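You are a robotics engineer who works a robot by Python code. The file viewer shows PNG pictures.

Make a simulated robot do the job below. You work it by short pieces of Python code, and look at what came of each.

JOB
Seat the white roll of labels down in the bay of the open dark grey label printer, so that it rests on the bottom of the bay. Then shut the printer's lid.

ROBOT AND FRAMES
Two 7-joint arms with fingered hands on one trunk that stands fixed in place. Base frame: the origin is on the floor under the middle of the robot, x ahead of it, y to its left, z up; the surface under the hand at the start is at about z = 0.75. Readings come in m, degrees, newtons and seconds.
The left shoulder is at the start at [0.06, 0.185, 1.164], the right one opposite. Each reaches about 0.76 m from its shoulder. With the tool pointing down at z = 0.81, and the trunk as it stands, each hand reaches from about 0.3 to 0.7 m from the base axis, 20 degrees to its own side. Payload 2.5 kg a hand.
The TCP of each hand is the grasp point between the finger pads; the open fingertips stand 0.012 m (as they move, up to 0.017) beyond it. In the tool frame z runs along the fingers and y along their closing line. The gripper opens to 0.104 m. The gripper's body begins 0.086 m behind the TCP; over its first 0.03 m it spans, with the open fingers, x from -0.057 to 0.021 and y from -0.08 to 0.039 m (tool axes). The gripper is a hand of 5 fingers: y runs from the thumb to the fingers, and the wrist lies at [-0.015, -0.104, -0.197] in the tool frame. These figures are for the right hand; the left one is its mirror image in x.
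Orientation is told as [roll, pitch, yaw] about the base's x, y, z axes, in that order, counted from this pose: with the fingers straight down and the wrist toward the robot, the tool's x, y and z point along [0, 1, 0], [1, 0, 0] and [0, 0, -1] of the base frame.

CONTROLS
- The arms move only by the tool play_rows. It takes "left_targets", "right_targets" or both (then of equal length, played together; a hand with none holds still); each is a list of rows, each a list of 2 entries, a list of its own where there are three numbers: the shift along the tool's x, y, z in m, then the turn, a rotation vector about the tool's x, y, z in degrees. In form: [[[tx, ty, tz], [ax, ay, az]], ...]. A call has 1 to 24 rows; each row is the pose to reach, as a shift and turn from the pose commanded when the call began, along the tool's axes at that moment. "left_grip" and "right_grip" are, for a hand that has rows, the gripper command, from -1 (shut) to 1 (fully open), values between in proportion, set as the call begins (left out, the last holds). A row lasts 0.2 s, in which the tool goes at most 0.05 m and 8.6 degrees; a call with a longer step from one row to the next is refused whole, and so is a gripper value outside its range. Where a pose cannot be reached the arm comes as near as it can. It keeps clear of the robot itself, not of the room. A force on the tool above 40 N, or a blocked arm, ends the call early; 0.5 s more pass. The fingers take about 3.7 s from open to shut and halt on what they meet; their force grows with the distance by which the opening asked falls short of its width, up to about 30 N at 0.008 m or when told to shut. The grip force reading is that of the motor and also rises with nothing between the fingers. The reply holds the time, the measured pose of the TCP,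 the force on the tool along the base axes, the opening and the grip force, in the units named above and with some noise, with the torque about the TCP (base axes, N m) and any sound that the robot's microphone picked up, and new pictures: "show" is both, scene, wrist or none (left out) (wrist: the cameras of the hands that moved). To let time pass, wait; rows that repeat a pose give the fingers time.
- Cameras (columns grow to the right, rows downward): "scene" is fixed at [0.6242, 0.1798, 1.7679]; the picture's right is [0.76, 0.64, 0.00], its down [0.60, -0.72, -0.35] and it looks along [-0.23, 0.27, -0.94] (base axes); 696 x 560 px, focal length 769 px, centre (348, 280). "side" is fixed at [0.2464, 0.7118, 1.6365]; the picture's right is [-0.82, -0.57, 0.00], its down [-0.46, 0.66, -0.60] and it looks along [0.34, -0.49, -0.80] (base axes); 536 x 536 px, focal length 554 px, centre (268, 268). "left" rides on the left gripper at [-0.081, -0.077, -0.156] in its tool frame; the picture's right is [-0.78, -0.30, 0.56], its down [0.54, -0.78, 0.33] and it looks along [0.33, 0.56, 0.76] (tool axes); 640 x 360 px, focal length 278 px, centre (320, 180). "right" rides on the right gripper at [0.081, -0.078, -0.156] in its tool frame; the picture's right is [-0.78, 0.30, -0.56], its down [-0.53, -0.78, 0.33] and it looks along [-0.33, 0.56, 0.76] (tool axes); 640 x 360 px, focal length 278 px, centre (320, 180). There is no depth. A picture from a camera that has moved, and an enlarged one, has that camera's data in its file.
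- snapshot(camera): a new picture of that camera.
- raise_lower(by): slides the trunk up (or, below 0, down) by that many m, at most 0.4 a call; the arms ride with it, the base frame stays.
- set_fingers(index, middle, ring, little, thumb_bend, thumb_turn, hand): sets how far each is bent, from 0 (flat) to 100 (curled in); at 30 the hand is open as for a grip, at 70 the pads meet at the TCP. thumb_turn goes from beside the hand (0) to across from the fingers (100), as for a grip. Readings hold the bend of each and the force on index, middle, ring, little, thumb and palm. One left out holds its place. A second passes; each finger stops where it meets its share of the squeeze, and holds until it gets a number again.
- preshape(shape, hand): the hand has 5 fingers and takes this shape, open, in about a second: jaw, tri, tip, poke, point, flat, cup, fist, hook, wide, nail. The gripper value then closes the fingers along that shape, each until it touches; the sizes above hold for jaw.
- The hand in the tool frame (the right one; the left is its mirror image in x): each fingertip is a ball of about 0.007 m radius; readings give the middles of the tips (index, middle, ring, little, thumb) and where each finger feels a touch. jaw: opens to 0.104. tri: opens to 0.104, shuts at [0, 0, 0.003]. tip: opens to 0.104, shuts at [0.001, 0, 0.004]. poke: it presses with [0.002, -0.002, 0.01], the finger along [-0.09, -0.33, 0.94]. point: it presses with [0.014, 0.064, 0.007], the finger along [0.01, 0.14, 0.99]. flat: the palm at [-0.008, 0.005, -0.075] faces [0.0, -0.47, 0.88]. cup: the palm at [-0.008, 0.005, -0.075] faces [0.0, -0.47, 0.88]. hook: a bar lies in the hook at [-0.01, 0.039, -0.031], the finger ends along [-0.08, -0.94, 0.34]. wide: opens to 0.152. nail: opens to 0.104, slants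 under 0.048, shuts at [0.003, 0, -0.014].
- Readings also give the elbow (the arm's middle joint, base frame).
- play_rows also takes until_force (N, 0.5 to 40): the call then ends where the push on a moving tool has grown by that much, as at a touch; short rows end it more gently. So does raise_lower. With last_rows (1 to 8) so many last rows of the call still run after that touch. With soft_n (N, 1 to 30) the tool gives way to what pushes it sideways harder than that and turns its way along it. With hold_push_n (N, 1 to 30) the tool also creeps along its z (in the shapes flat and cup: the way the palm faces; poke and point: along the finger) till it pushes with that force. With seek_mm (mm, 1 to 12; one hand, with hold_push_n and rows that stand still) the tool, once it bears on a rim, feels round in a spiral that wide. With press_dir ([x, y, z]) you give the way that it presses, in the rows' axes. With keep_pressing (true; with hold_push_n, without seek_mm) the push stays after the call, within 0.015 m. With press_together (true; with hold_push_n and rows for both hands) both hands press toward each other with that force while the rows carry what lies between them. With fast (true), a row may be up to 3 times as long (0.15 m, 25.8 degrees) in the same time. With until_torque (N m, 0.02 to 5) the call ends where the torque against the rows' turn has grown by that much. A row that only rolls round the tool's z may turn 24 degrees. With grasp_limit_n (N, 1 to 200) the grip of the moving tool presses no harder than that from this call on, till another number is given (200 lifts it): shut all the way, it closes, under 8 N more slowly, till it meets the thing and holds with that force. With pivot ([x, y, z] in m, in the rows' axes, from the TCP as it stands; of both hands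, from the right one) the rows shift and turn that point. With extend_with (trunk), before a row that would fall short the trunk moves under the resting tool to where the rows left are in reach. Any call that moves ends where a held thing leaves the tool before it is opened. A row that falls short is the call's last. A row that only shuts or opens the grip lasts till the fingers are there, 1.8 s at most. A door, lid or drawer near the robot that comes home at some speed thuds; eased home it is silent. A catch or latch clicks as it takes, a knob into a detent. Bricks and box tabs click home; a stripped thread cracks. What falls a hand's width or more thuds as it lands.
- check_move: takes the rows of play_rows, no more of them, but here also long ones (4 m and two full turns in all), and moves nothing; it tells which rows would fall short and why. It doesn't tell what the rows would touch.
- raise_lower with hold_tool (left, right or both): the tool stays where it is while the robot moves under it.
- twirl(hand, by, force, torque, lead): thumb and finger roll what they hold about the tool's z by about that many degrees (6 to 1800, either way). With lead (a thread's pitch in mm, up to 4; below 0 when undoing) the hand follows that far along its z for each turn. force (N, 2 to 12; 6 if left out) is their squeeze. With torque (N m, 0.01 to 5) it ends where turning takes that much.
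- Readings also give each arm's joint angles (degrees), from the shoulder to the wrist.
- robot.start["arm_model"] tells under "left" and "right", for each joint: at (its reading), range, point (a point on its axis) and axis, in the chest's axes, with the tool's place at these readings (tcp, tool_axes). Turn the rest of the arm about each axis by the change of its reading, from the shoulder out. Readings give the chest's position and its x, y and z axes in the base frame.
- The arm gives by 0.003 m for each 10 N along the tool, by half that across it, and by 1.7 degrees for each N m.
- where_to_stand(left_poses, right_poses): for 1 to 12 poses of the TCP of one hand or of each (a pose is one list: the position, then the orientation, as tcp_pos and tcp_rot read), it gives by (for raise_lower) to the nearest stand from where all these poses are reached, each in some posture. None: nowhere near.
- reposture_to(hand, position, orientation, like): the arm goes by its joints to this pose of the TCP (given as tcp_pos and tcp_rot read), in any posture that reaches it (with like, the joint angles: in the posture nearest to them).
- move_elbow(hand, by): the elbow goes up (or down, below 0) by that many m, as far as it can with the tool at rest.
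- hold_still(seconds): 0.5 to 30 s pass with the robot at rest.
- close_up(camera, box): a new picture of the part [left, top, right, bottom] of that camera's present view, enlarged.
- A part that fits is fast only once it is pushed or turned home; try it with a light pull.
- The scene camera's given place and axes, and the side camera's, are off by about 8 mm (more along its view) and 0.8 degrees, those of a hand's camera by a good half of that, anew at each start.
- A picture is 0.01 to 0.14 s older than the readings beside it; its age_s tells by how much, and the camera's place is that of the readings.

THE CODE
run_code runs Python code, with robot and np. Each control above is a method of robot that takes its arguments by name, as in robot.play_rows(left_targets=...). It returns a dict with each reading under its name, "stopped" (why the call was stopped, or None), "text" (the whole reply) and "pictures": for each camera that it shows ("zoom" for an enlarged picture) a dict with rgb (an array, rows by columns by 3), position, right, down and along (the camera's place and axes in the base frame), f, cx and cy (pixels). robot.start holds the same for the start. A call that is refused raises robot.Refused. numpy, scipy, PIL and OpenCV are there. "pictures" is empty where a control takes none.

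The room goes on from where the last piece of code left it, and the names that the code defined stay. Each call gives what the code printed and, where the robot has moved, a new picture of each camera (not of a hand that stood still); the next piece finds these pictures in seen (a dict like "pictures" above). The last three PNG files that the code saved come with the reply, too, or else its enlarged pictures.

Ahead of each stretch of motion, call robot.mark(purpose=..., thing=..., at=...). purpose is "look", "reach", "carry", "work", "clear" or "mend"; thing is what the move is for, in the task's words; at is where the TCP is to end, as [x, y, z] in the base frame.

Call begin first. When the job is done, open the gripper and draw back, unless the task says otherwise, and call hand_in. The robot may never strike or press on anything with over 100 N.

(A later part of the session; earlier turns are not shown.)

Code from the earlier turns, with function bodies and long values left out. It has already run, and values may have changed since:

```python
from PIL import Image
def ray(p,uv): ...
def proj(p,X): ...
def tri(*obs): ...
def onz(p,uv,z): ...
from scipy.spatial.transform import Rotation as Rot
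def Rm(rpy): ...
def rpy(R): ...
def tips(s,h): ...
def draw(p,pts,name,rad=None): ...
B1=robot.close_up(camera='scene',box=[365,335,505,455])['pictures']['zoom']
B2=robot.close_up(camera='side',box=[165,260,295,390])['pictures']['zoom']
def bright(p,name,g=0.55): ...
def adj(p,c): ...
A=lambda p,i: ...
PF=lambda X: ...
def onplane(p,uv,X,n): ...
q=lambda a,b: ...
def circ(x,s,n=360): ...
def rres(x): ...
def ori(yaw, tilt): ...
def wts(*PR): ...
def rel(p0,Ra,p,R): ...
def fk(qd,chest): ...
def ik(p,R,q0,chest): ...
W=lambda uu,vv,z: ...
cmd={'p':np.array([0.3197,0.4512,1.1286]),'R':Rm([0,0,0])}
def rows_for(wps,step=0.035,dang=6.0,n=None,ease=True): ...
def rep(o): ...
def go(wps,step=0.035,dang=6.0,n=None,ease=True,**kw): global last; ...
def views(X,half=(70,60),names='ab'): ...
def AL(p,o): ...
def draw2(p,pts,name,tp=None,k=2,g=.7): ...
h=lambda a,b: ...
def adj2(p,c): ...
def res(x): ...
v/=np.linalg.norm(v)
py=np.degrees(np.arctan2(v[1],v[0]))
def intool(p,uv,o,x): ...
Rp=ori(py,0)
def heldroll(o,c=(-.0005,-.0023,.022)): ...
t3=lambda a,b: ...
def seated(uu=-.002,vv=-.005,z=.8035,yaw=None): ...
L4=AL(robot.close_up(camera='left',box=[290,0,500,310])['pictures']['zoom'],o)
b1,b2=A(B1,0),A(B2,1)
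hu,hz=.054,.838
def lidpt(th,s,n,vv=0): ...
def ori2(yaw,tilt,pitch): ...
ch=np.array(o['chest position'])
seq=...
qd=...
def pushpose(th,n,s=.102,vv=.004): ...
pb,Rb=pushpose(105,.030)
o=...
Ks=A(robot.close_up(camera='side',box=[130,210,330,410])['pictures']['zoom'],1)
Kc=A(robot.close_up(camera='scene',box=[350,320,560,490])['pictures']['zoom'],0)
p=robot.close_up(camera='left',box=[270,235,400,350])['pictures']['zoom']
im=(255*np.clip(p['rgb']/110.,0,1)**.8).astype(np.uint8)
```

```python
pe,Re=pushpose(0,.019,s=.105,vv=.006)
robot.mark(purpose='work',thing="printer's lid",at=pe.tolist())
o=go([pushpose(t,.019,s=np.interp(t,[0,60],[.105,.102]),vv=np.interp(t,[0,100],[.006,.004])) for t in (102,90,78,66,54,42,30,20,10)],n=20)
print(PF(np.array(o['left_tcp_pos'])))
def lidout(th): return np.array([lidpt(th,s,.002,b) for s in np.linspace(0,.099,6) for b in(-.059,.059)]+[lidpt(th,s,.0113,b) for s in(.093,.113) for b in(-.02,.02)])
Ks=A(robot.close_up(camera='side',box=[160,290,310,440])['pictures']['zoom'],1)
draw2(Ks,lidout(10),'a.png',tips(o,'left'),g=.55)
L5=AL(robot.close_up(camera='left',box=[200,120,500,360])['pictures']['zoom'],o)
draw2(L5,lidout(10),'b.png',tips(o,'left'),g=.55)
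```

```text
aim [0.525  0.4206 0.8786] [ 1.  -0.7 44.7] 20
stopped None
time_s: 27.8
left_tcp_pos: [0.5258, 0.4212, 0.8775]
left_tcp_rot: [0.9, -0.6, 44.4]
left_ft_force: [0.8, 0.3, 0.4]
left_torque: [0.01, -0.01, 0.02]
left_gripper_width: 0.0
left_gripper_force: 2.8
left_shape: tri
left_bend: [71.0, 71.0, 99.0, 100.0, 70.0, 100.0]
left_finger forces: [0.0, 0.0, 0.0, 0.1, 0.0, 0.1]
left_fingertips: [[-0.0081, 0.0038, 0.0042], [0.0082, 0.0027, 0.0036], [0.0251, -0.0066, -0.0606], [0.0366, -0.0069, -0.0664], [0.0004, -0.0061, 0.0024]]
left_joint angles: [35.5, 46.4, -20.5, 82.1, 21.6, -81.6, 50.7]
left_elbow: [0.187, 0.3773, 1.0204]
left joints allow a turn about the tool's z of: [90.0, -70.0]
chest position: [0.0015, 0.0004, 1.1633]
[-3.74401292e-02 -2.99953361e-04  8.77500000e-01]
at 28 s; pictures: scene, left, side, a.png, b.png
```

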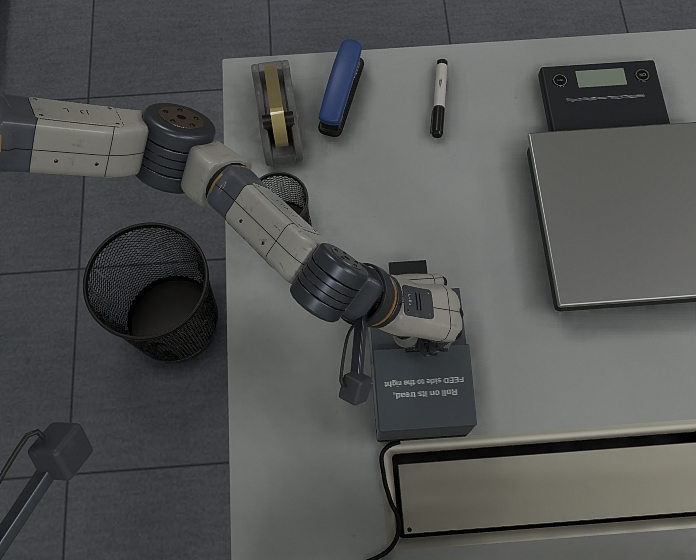

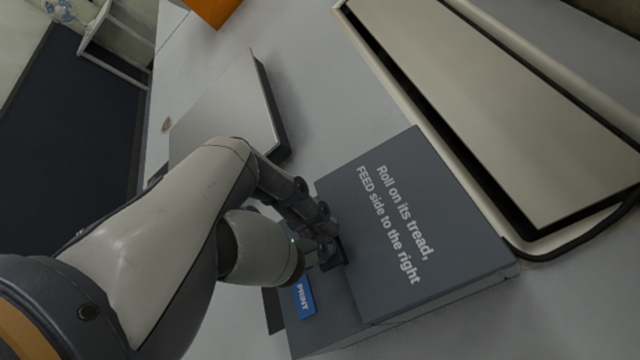

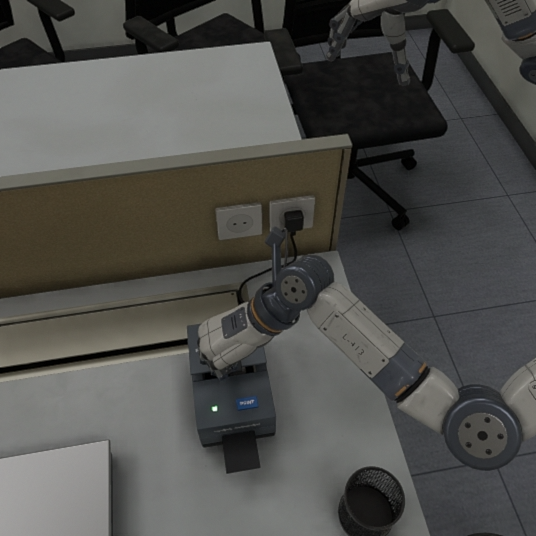

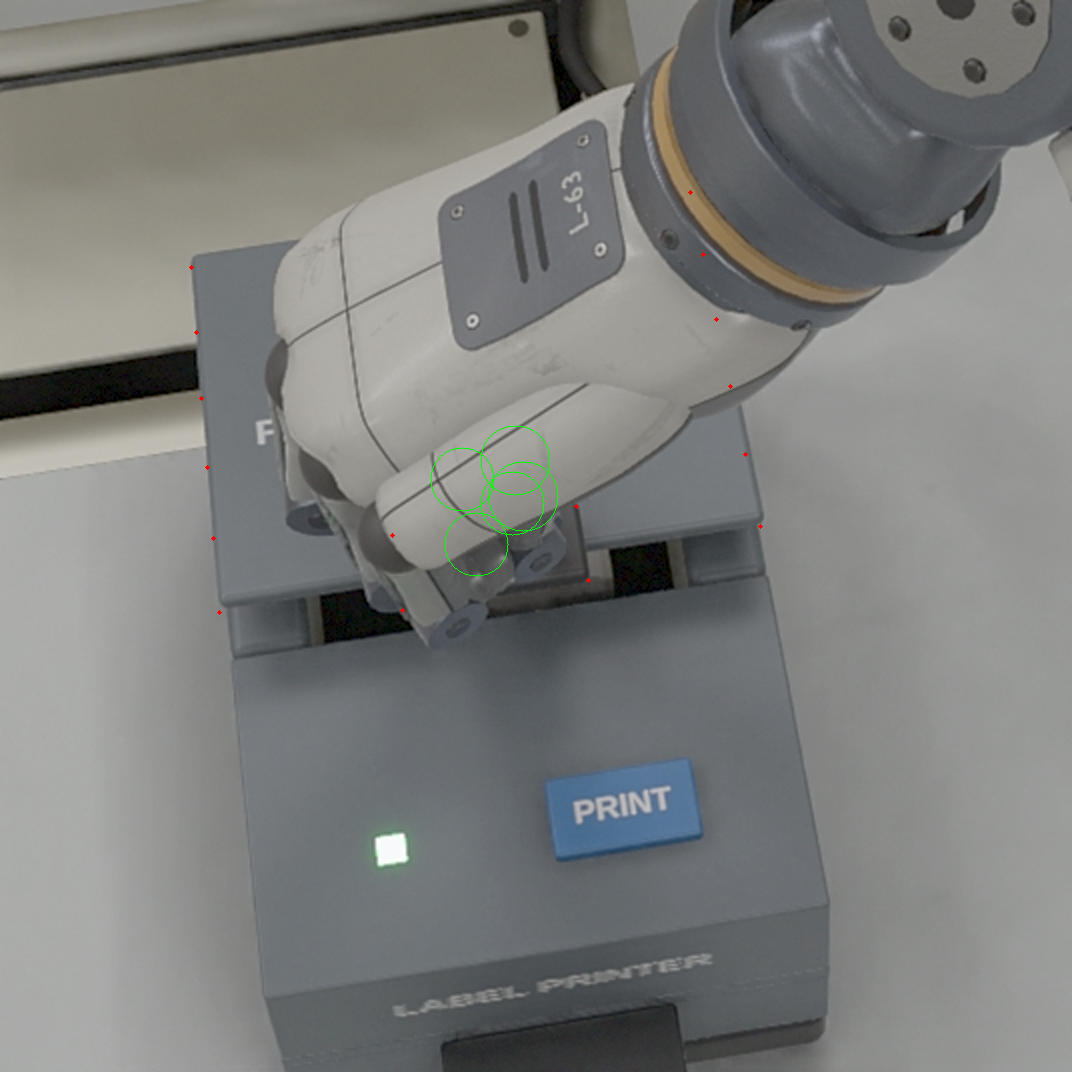

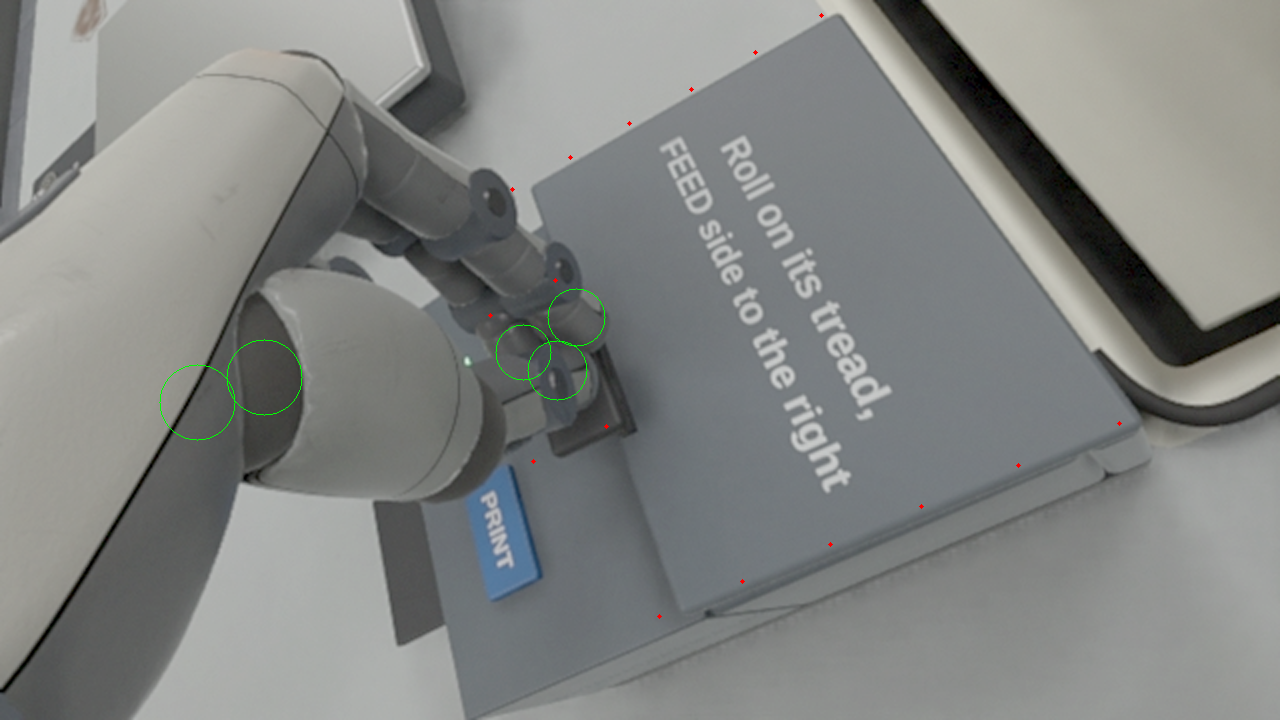

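```python
robot.mark(purpose='work',thing="printer's lid",at=W(-.040,0,.860).tolist())
o=go([(W(-.0395,0,.865),Rp),(W(-.040,0,.850),Rp)],n=9,ease=False,until_force=8)
print(PF(np.array(o['left_tcp_pos'])))
Ks=A(robot.close_up(camera='side',box=[160,290,310,440])['pictures']['zoom'],1)
draw2(Ks,lidout(0),'a.png',None,g=.55)
L5=AL(robot.close_up(camera='left',box=[280,180,540,350])['pictures']['zoom'],o)
draw2(L5,[],'b.png',None,g=.55)
```

```text
aim [0.5242 0.4232 0.85  ] [ 0.   0.  44.7] 9
stopped stopped in row 9 (left hand): the force on the tool changed by as much as was asked; the commanded pose now lies on the row's line, as far along as the tool got
time_s: 30.1
left_tcp_pos: [0.5257, 0.423, 0.8613]
left_tcp_rot: [-0.4, -0.5, 44.5]
left_ft_force: [0.3, 0.4, 2.0]
left_torque: [0.02, 0.0, 0.0]
left_gripper_width: 0.0
left_gripper_force: 10.1
left_shape: tri
left_bend: [70.0, 71.0, 100.0, 100.0, 70.0, 100.0]
left_finger forces: [0.0, 0.0, 0.0, 0.1, 0.1, 0.1]
left_fingertips: [[-0.0092, 0.0026, 0.0035], [0.0092, 0.0033, 0.0039], [0.0252, -0.0049, -0.0642], [0.0365, -0.0062, -0.0694], [0.0003, -0.0044, 0.0031]]
left_joint angles: [33.7, 45.9, -19.9, 80.1, 21.6, -77.9, 51.0]
left_elbow: [0.1807, 0.3745, 1.0143]
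left joints allow a turn about the tool's z of: [90.0, -70.0]
chest position: [0.0014, 0.0002, 1.1632]
heard: click
stopped in row 9 (left hand): the force on the tool changed by as much as was asked; the commanded pose now lies on the row's line, as far along as the tool got
[-0.03878943  0.00089562  0.8613    ]
at 30 s; pictures: scene, left, side, a.png, b.png
```

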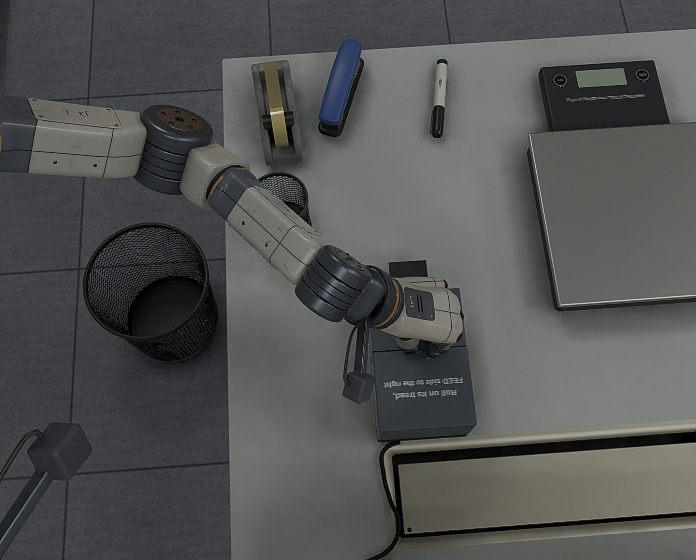

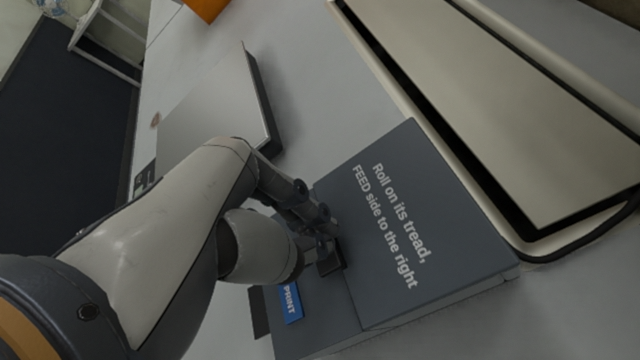

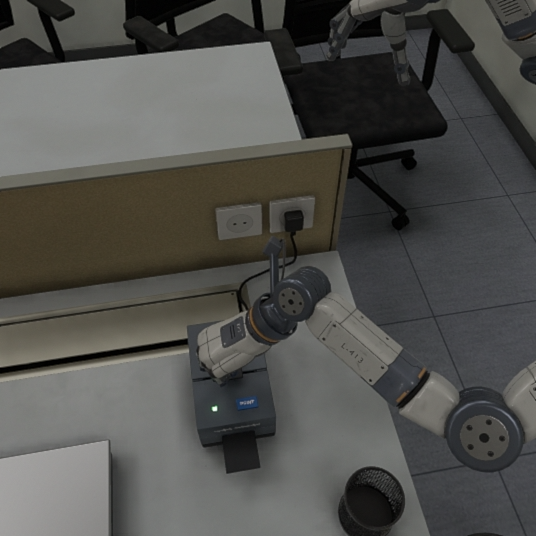

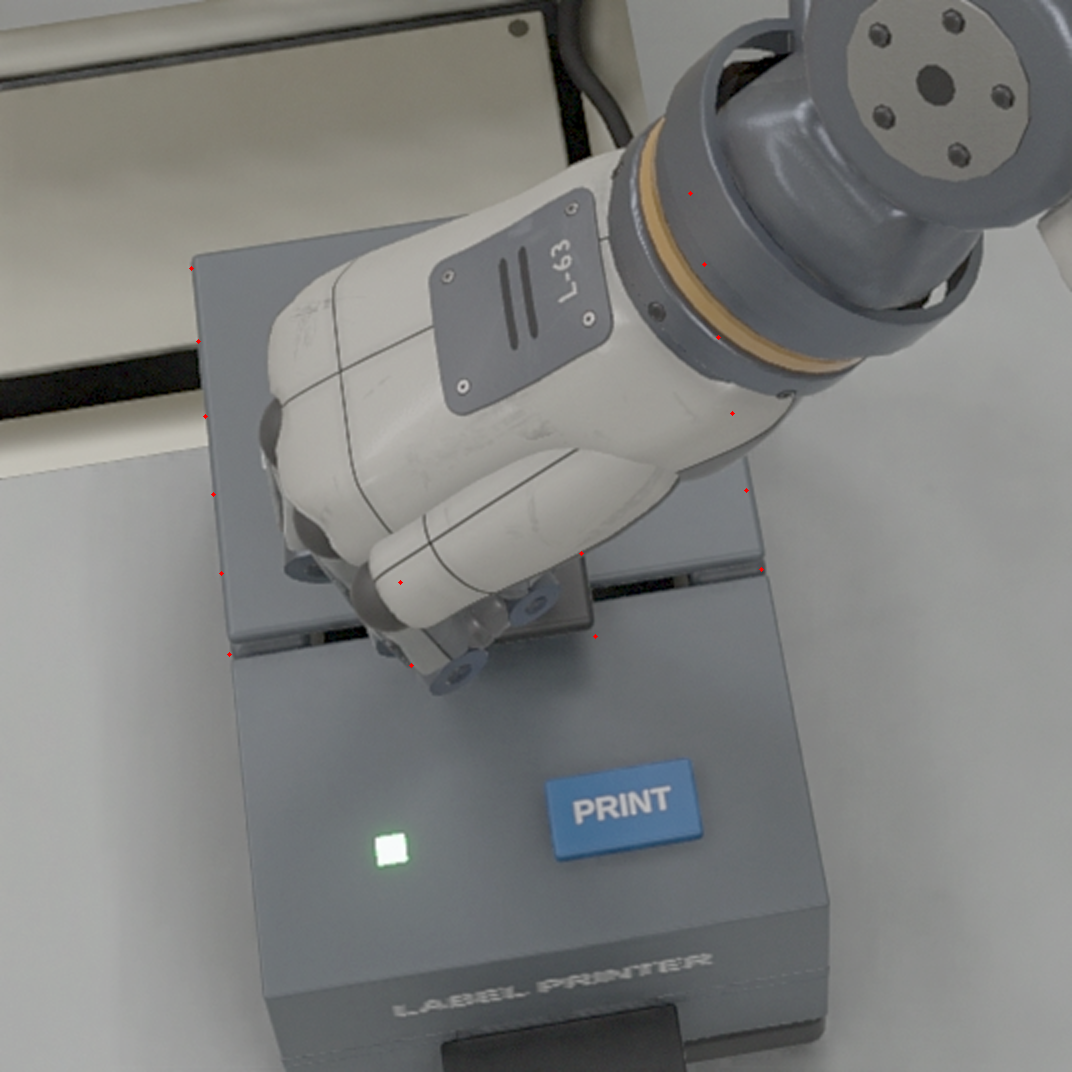

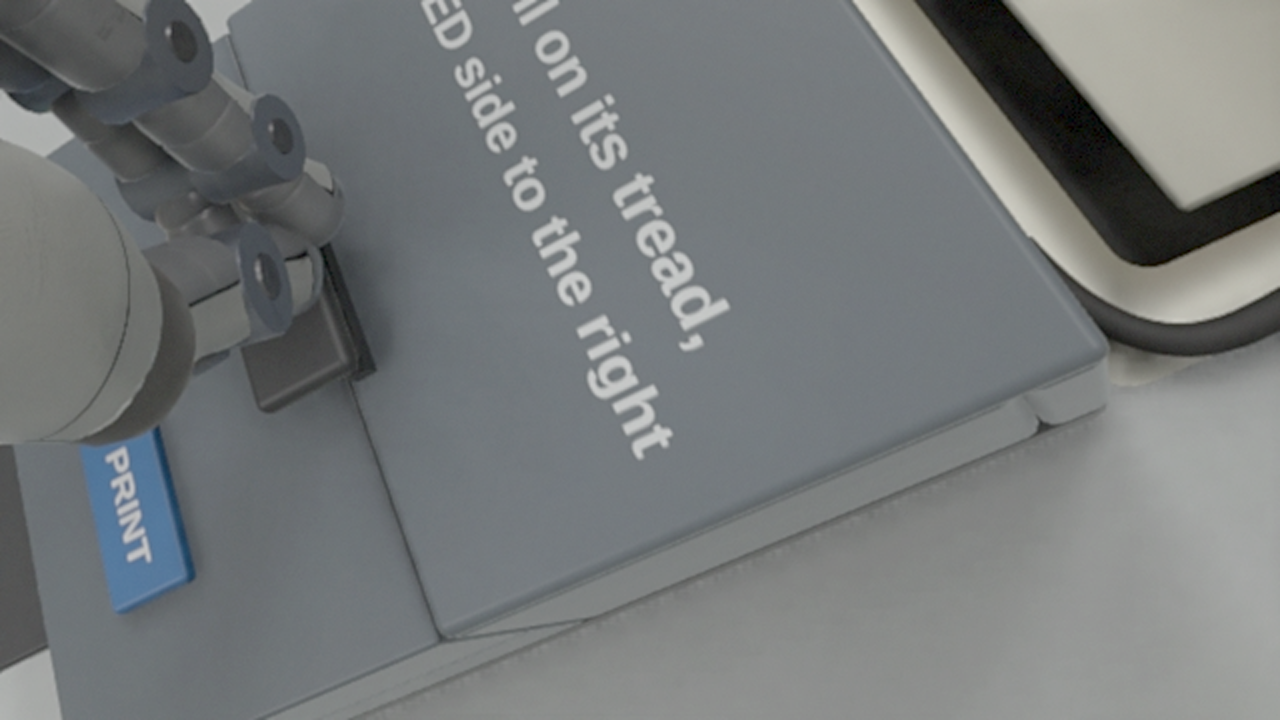

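```python
Kc=A(robot.close_up(camera='scene',box=[355,330,500,446])['pictures']['zoom'],0)
draw2(Kc,[],'a.png',None,g=.55)
L6=AL(robot.close_up(camera='left',box=[280,105,540,345])['pictures']['zoom'],o)
draw2(L6,[],'b.png',None,k=3,g=.55)
for n,a in[('back',(194,258)),('front',(231,638)),('frontB',(762,556))]:print(n,PF(onz(Ks,h(*a),.840)).round(4))
```

```text
back [0.0567 0.058  0.84  ]
front [-0.0412  0.0582  0.84  ]
frontB [-0.0419 -0.0596  0.84  ]
at 30 s; pictures: a.png, b.png
```

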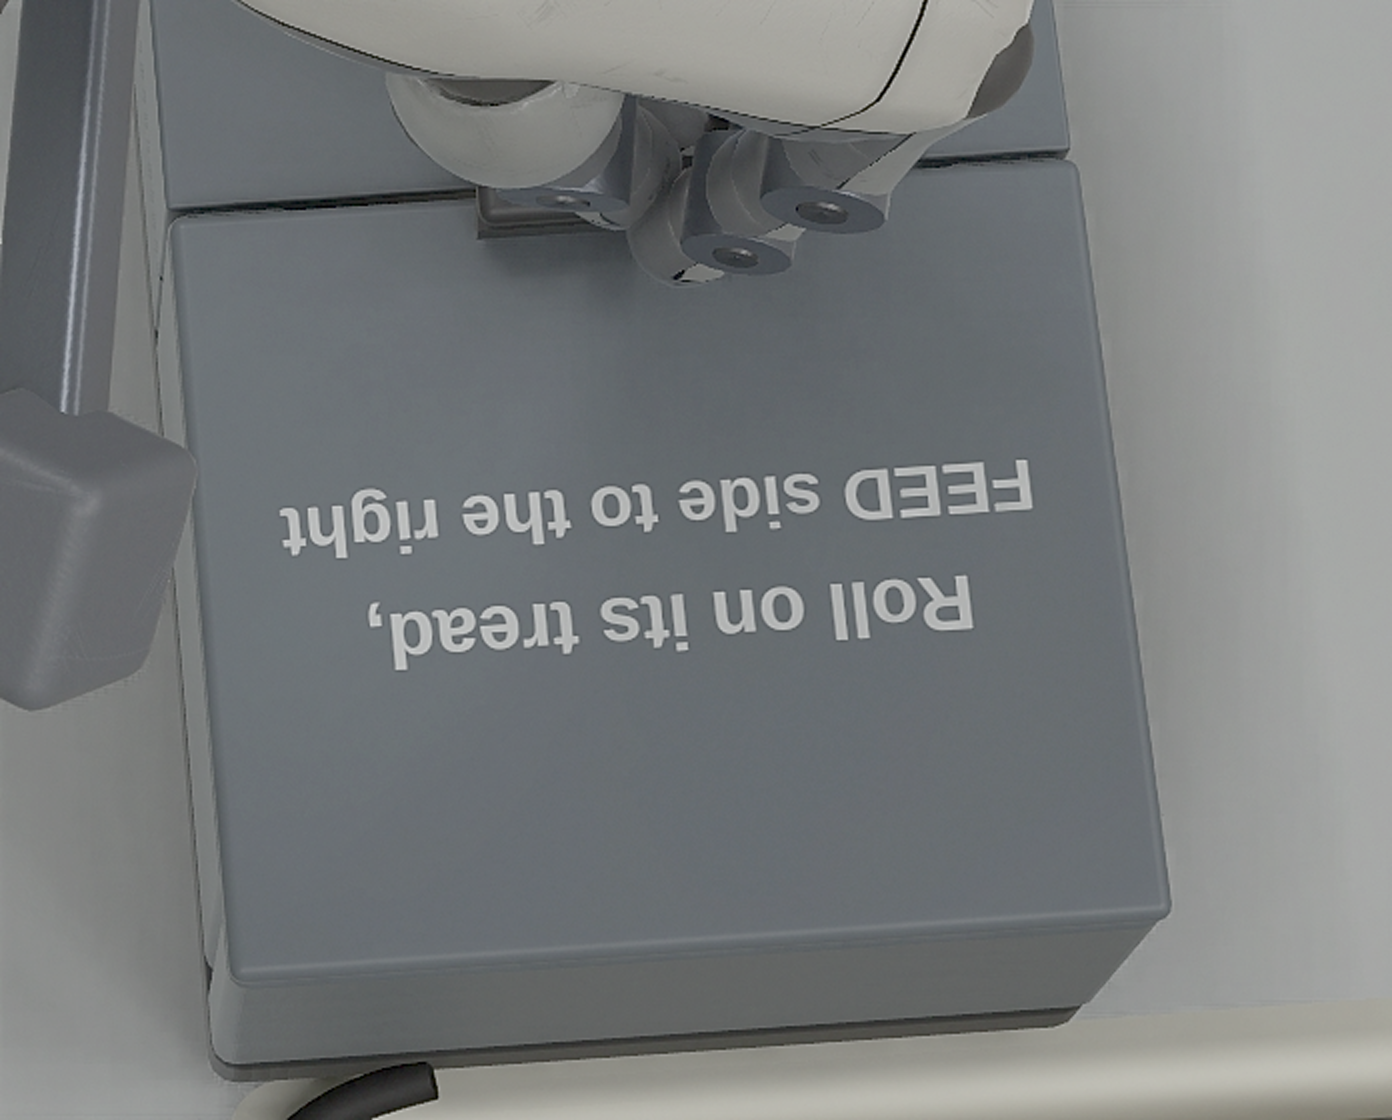

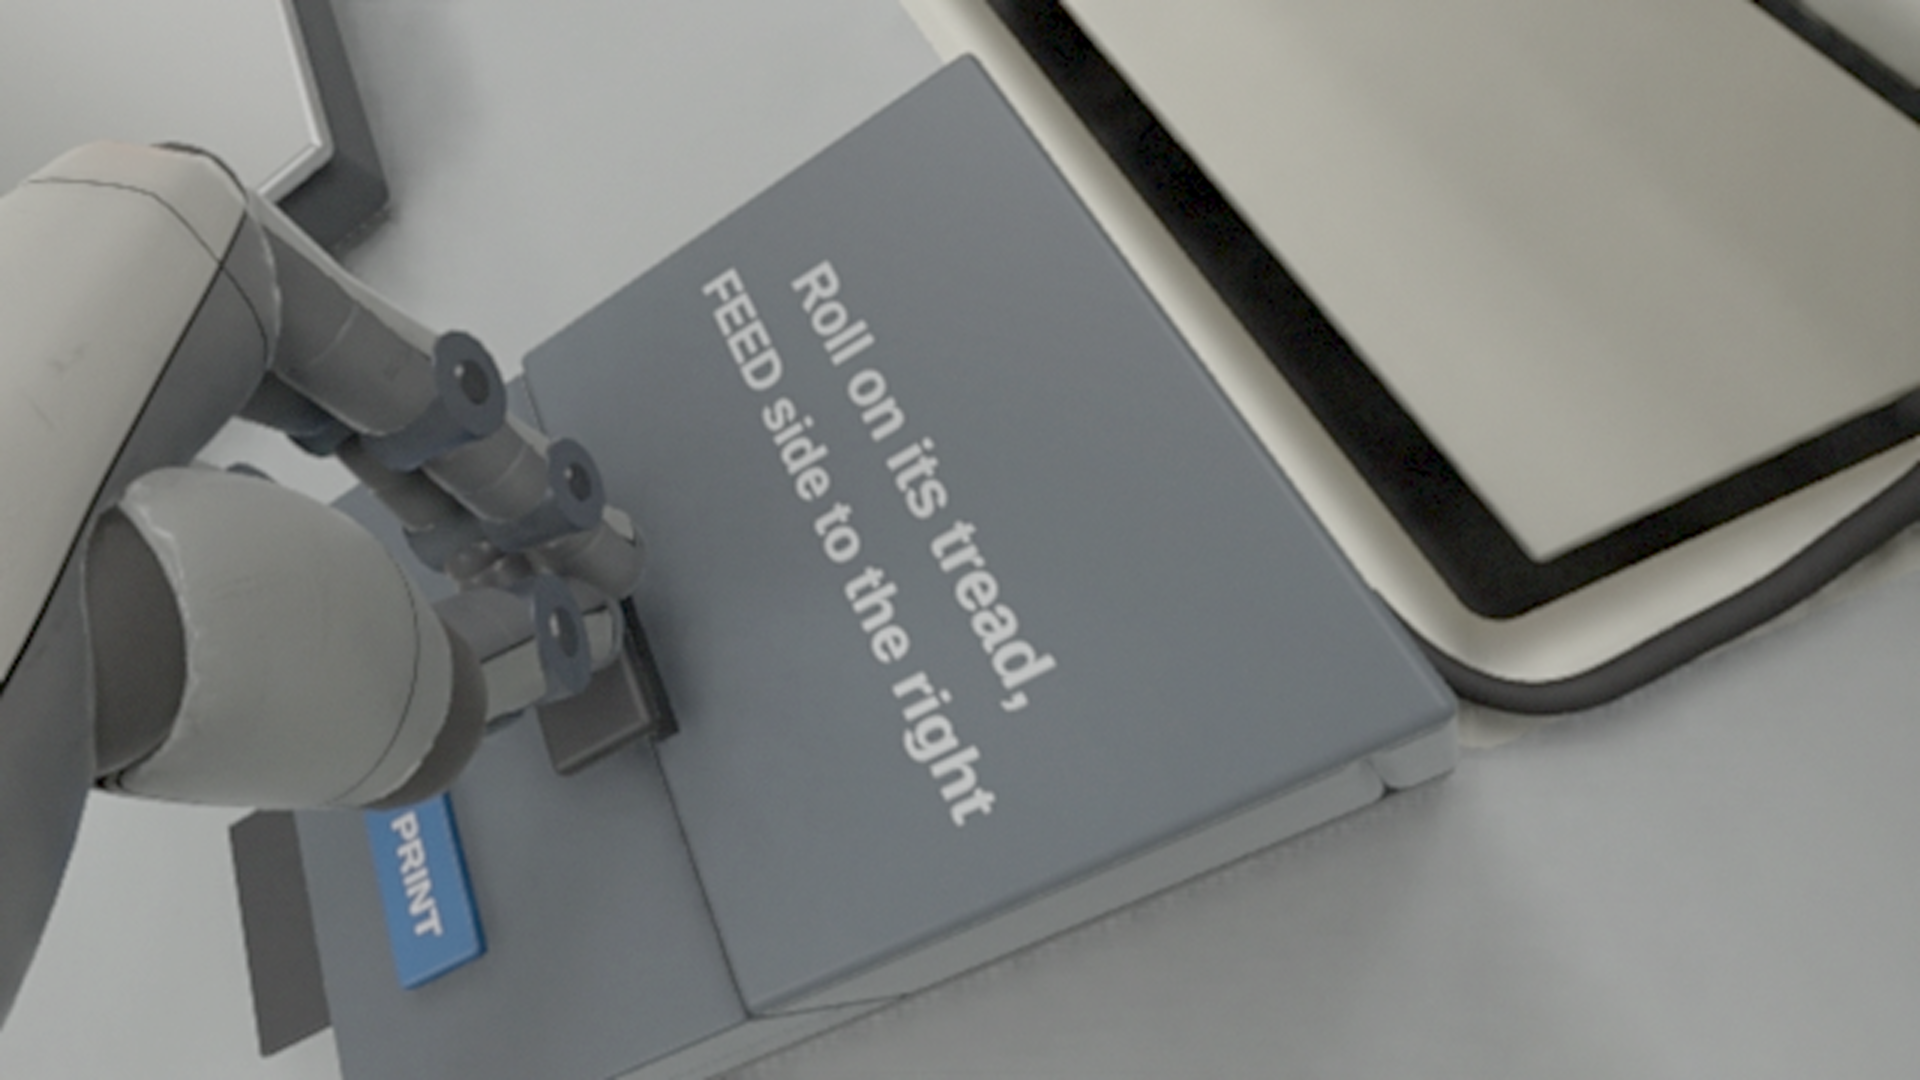

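```python
for n,a,b,c in[('backL',(194,258),(1166,906),(968,55)),('frontL',(231,638),(1075,163),(524,357)),('frontB',(762,556),(174,220),(752,1006)),('backB',None,(236,975),(1450,709))]:
    ob=[(Kc,h(*b)),(L6,t3(*c))]+([(Ks,h(*a))] if a else [])
    print(n,PF(tri(*ob)[0]).round(4),PF(tri(ob[0],ob[-1])[0]).round(4))
```

```text
backL [0.0566 0.0576 0.8401] [0.056  0.0576 0.841 ]
frontL [-0.0406  0.0585  0.8392] [-0.0413  0.0582  0.8402]
frontB [-0.0415 -0.0594  0.839 ] [-0.042  -0.0598  0.8402]
backB [ 0.0564 -0.0601  0.8425] [ 0.0564 -0.0601  0.8425]
at 30 s; pictures: none, as the robot has not moved
```

```python
pend=np.array([0.42,0.43,1.03])
robot.mark(purpose='clear',thing="printer's lid",at=pend.tolist())
o=go([(cmd['p']+[-.003,0,.06],Rp),(pend,ori(20,0))],n=14,ease=False,left_grip=1,grasp_limit_n=200)
Ks=A(robot.close_up(camera='side',box=[160,300,310,480])['pictures']['zoom'],1)
Kc2=A(robot.close_up(camera='scene',box=[355,330,500,446])['pictures']['zoom'],0)
draw2(Ks,[],'a.png',None,g=.55);draw2(Kc2,[],'b.png',None,g=.55)
```

```text
aim [0.42 0.43 1.03] [ 0.  0. 20.] 14
stopped None
time_s: 33.5
left_tcp_pos: [0.4205, 0.43, 1.0287]
left_tcp_rot: [0.1, 0.4, 19.8]
left_ft_force: [-0.6, 0.5, 0.4]
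left_torque: [-0.01, -0.02, 0.0]
left_gripper_width: 0.0953
left_gripper_force: 0.0
left_shape: tri
left_bend: [30.0, 30.0, 95.0, 96.0, 35.0, 97.0]
left_finger forces: [0.0, 0.0, 0.1, 0.1, 0.0, 0.0]
left_fingertips: [[-0.0089, 0.0588, 0.0033], [0.0089, 0.0591, 0.0038], [0.025, -0.0067, -0.055], [0.0369, -0.0081, -0.0606], [0.0005, -0.0598, 0.0011]]
left_joint angles: [16.5, 68.1, 14.9, 107.0, 57.3, -93.6, 25.8]
left_elbow: [0.1042, 0.4346, 1.0784]
left joints allow a turn about the tool's z of: [90.0, -50.0]
chest position: [0.0001, 0.0003, 1.1649]
at 34 s; pictures: scene, left, side, a.png, b.png
```

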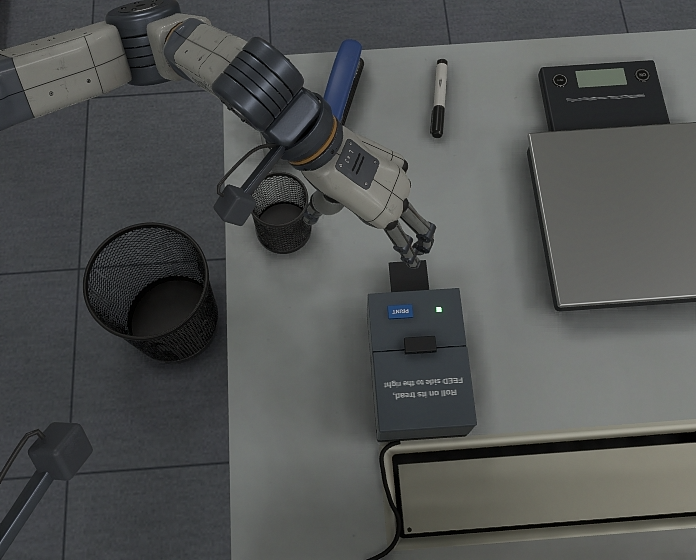

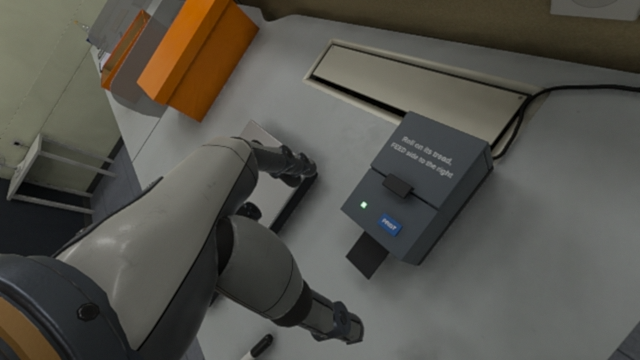

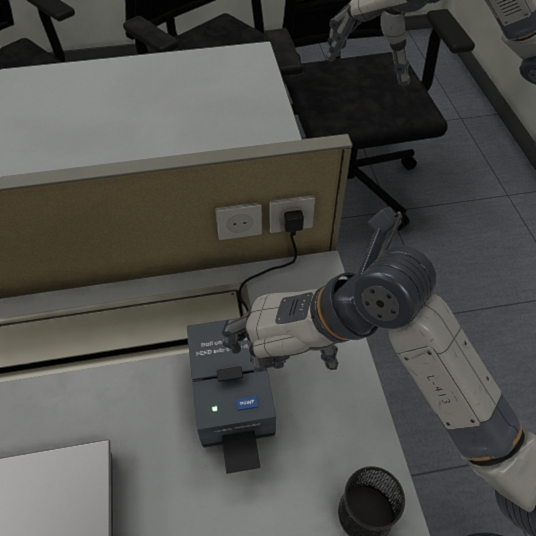

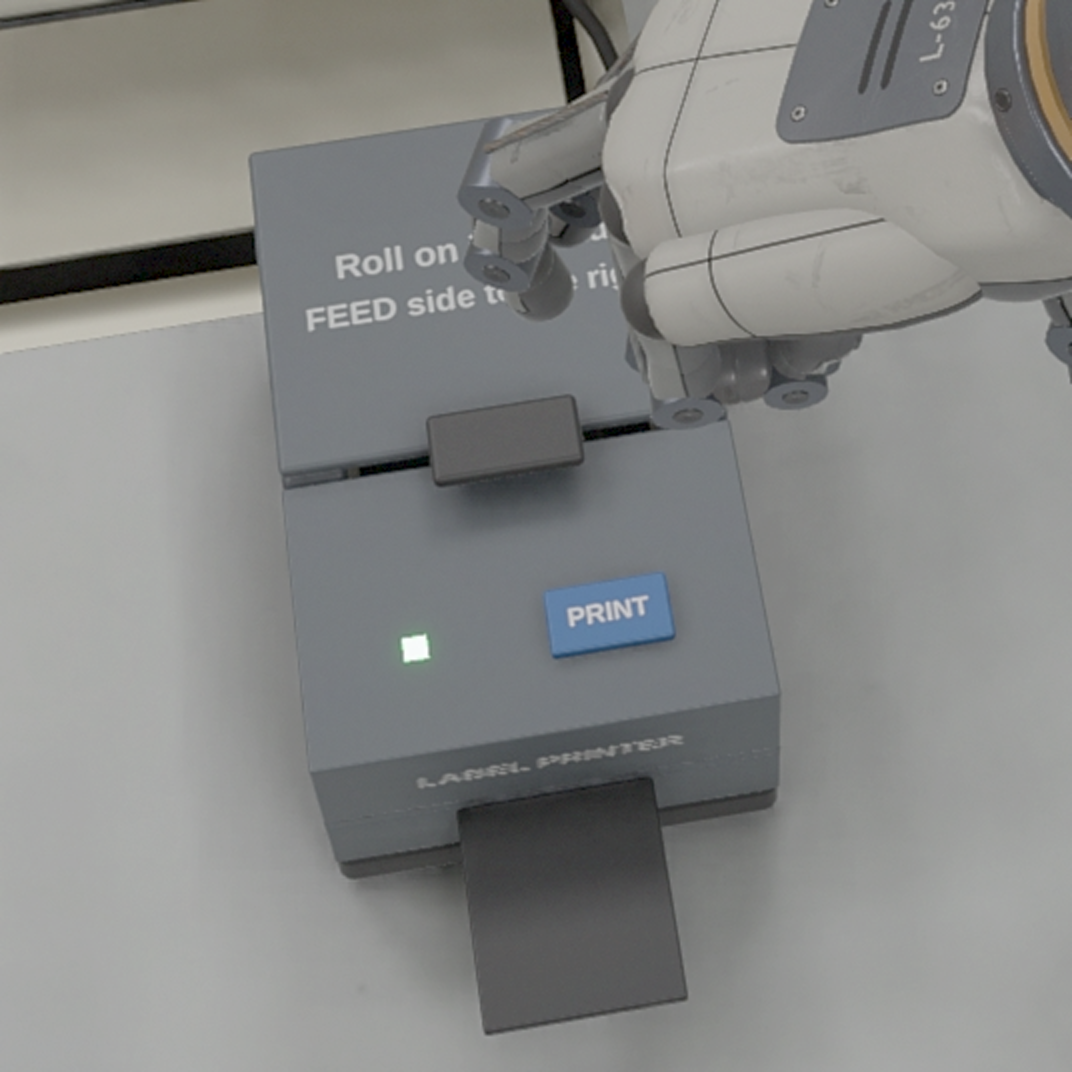

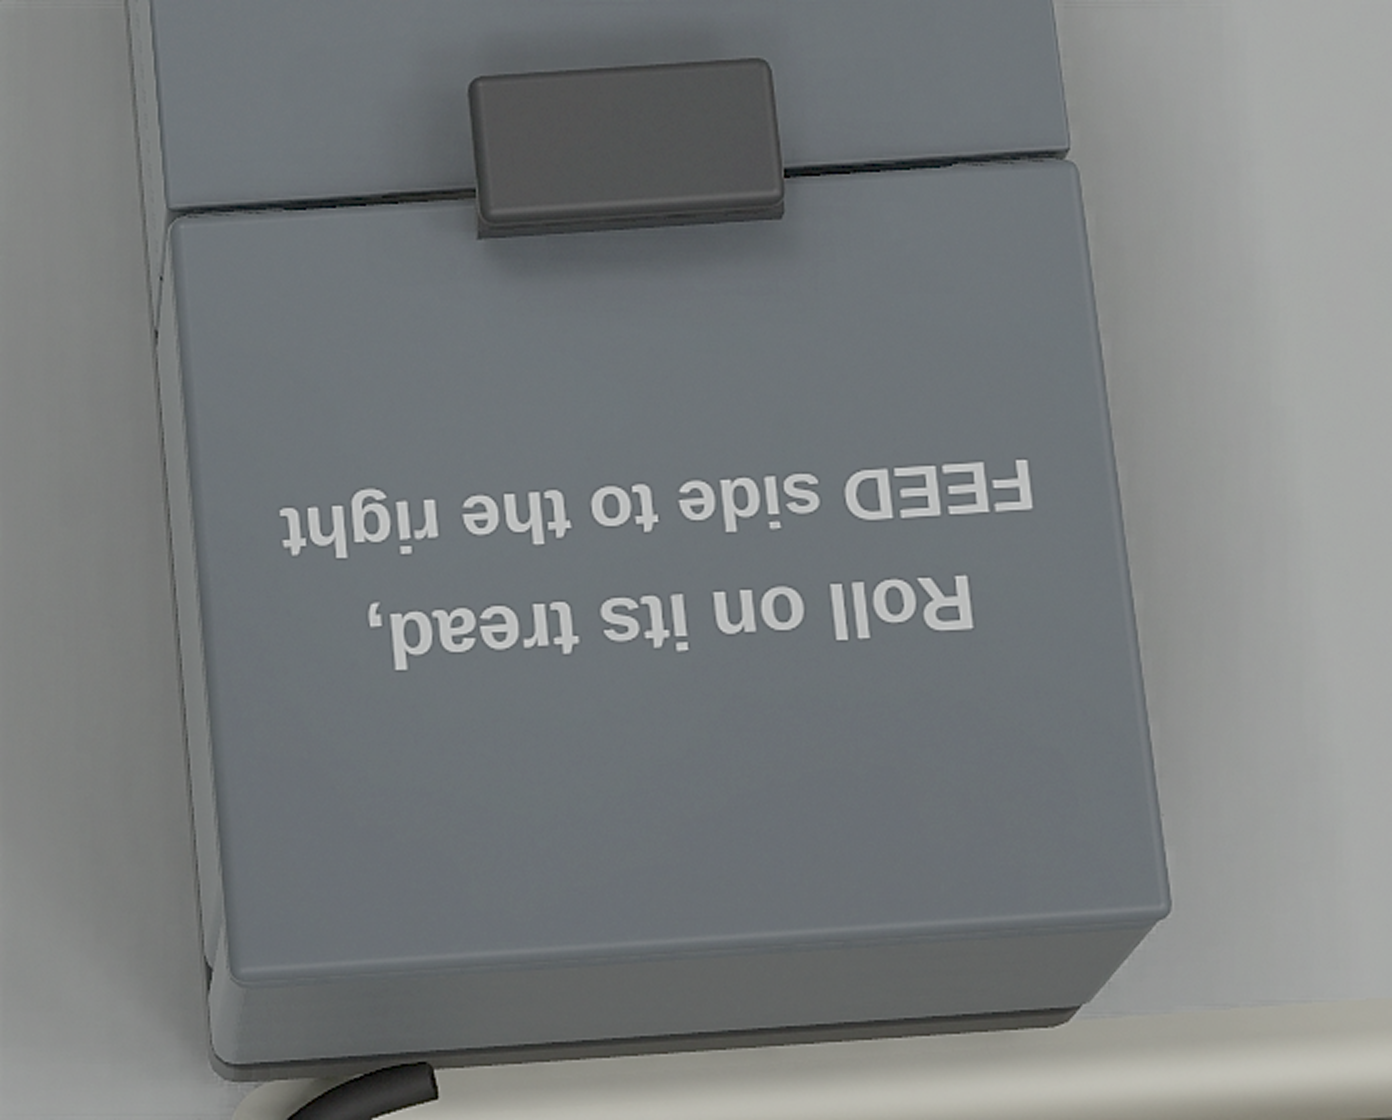

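Request:
hand_in()

```text
Handed in.
```

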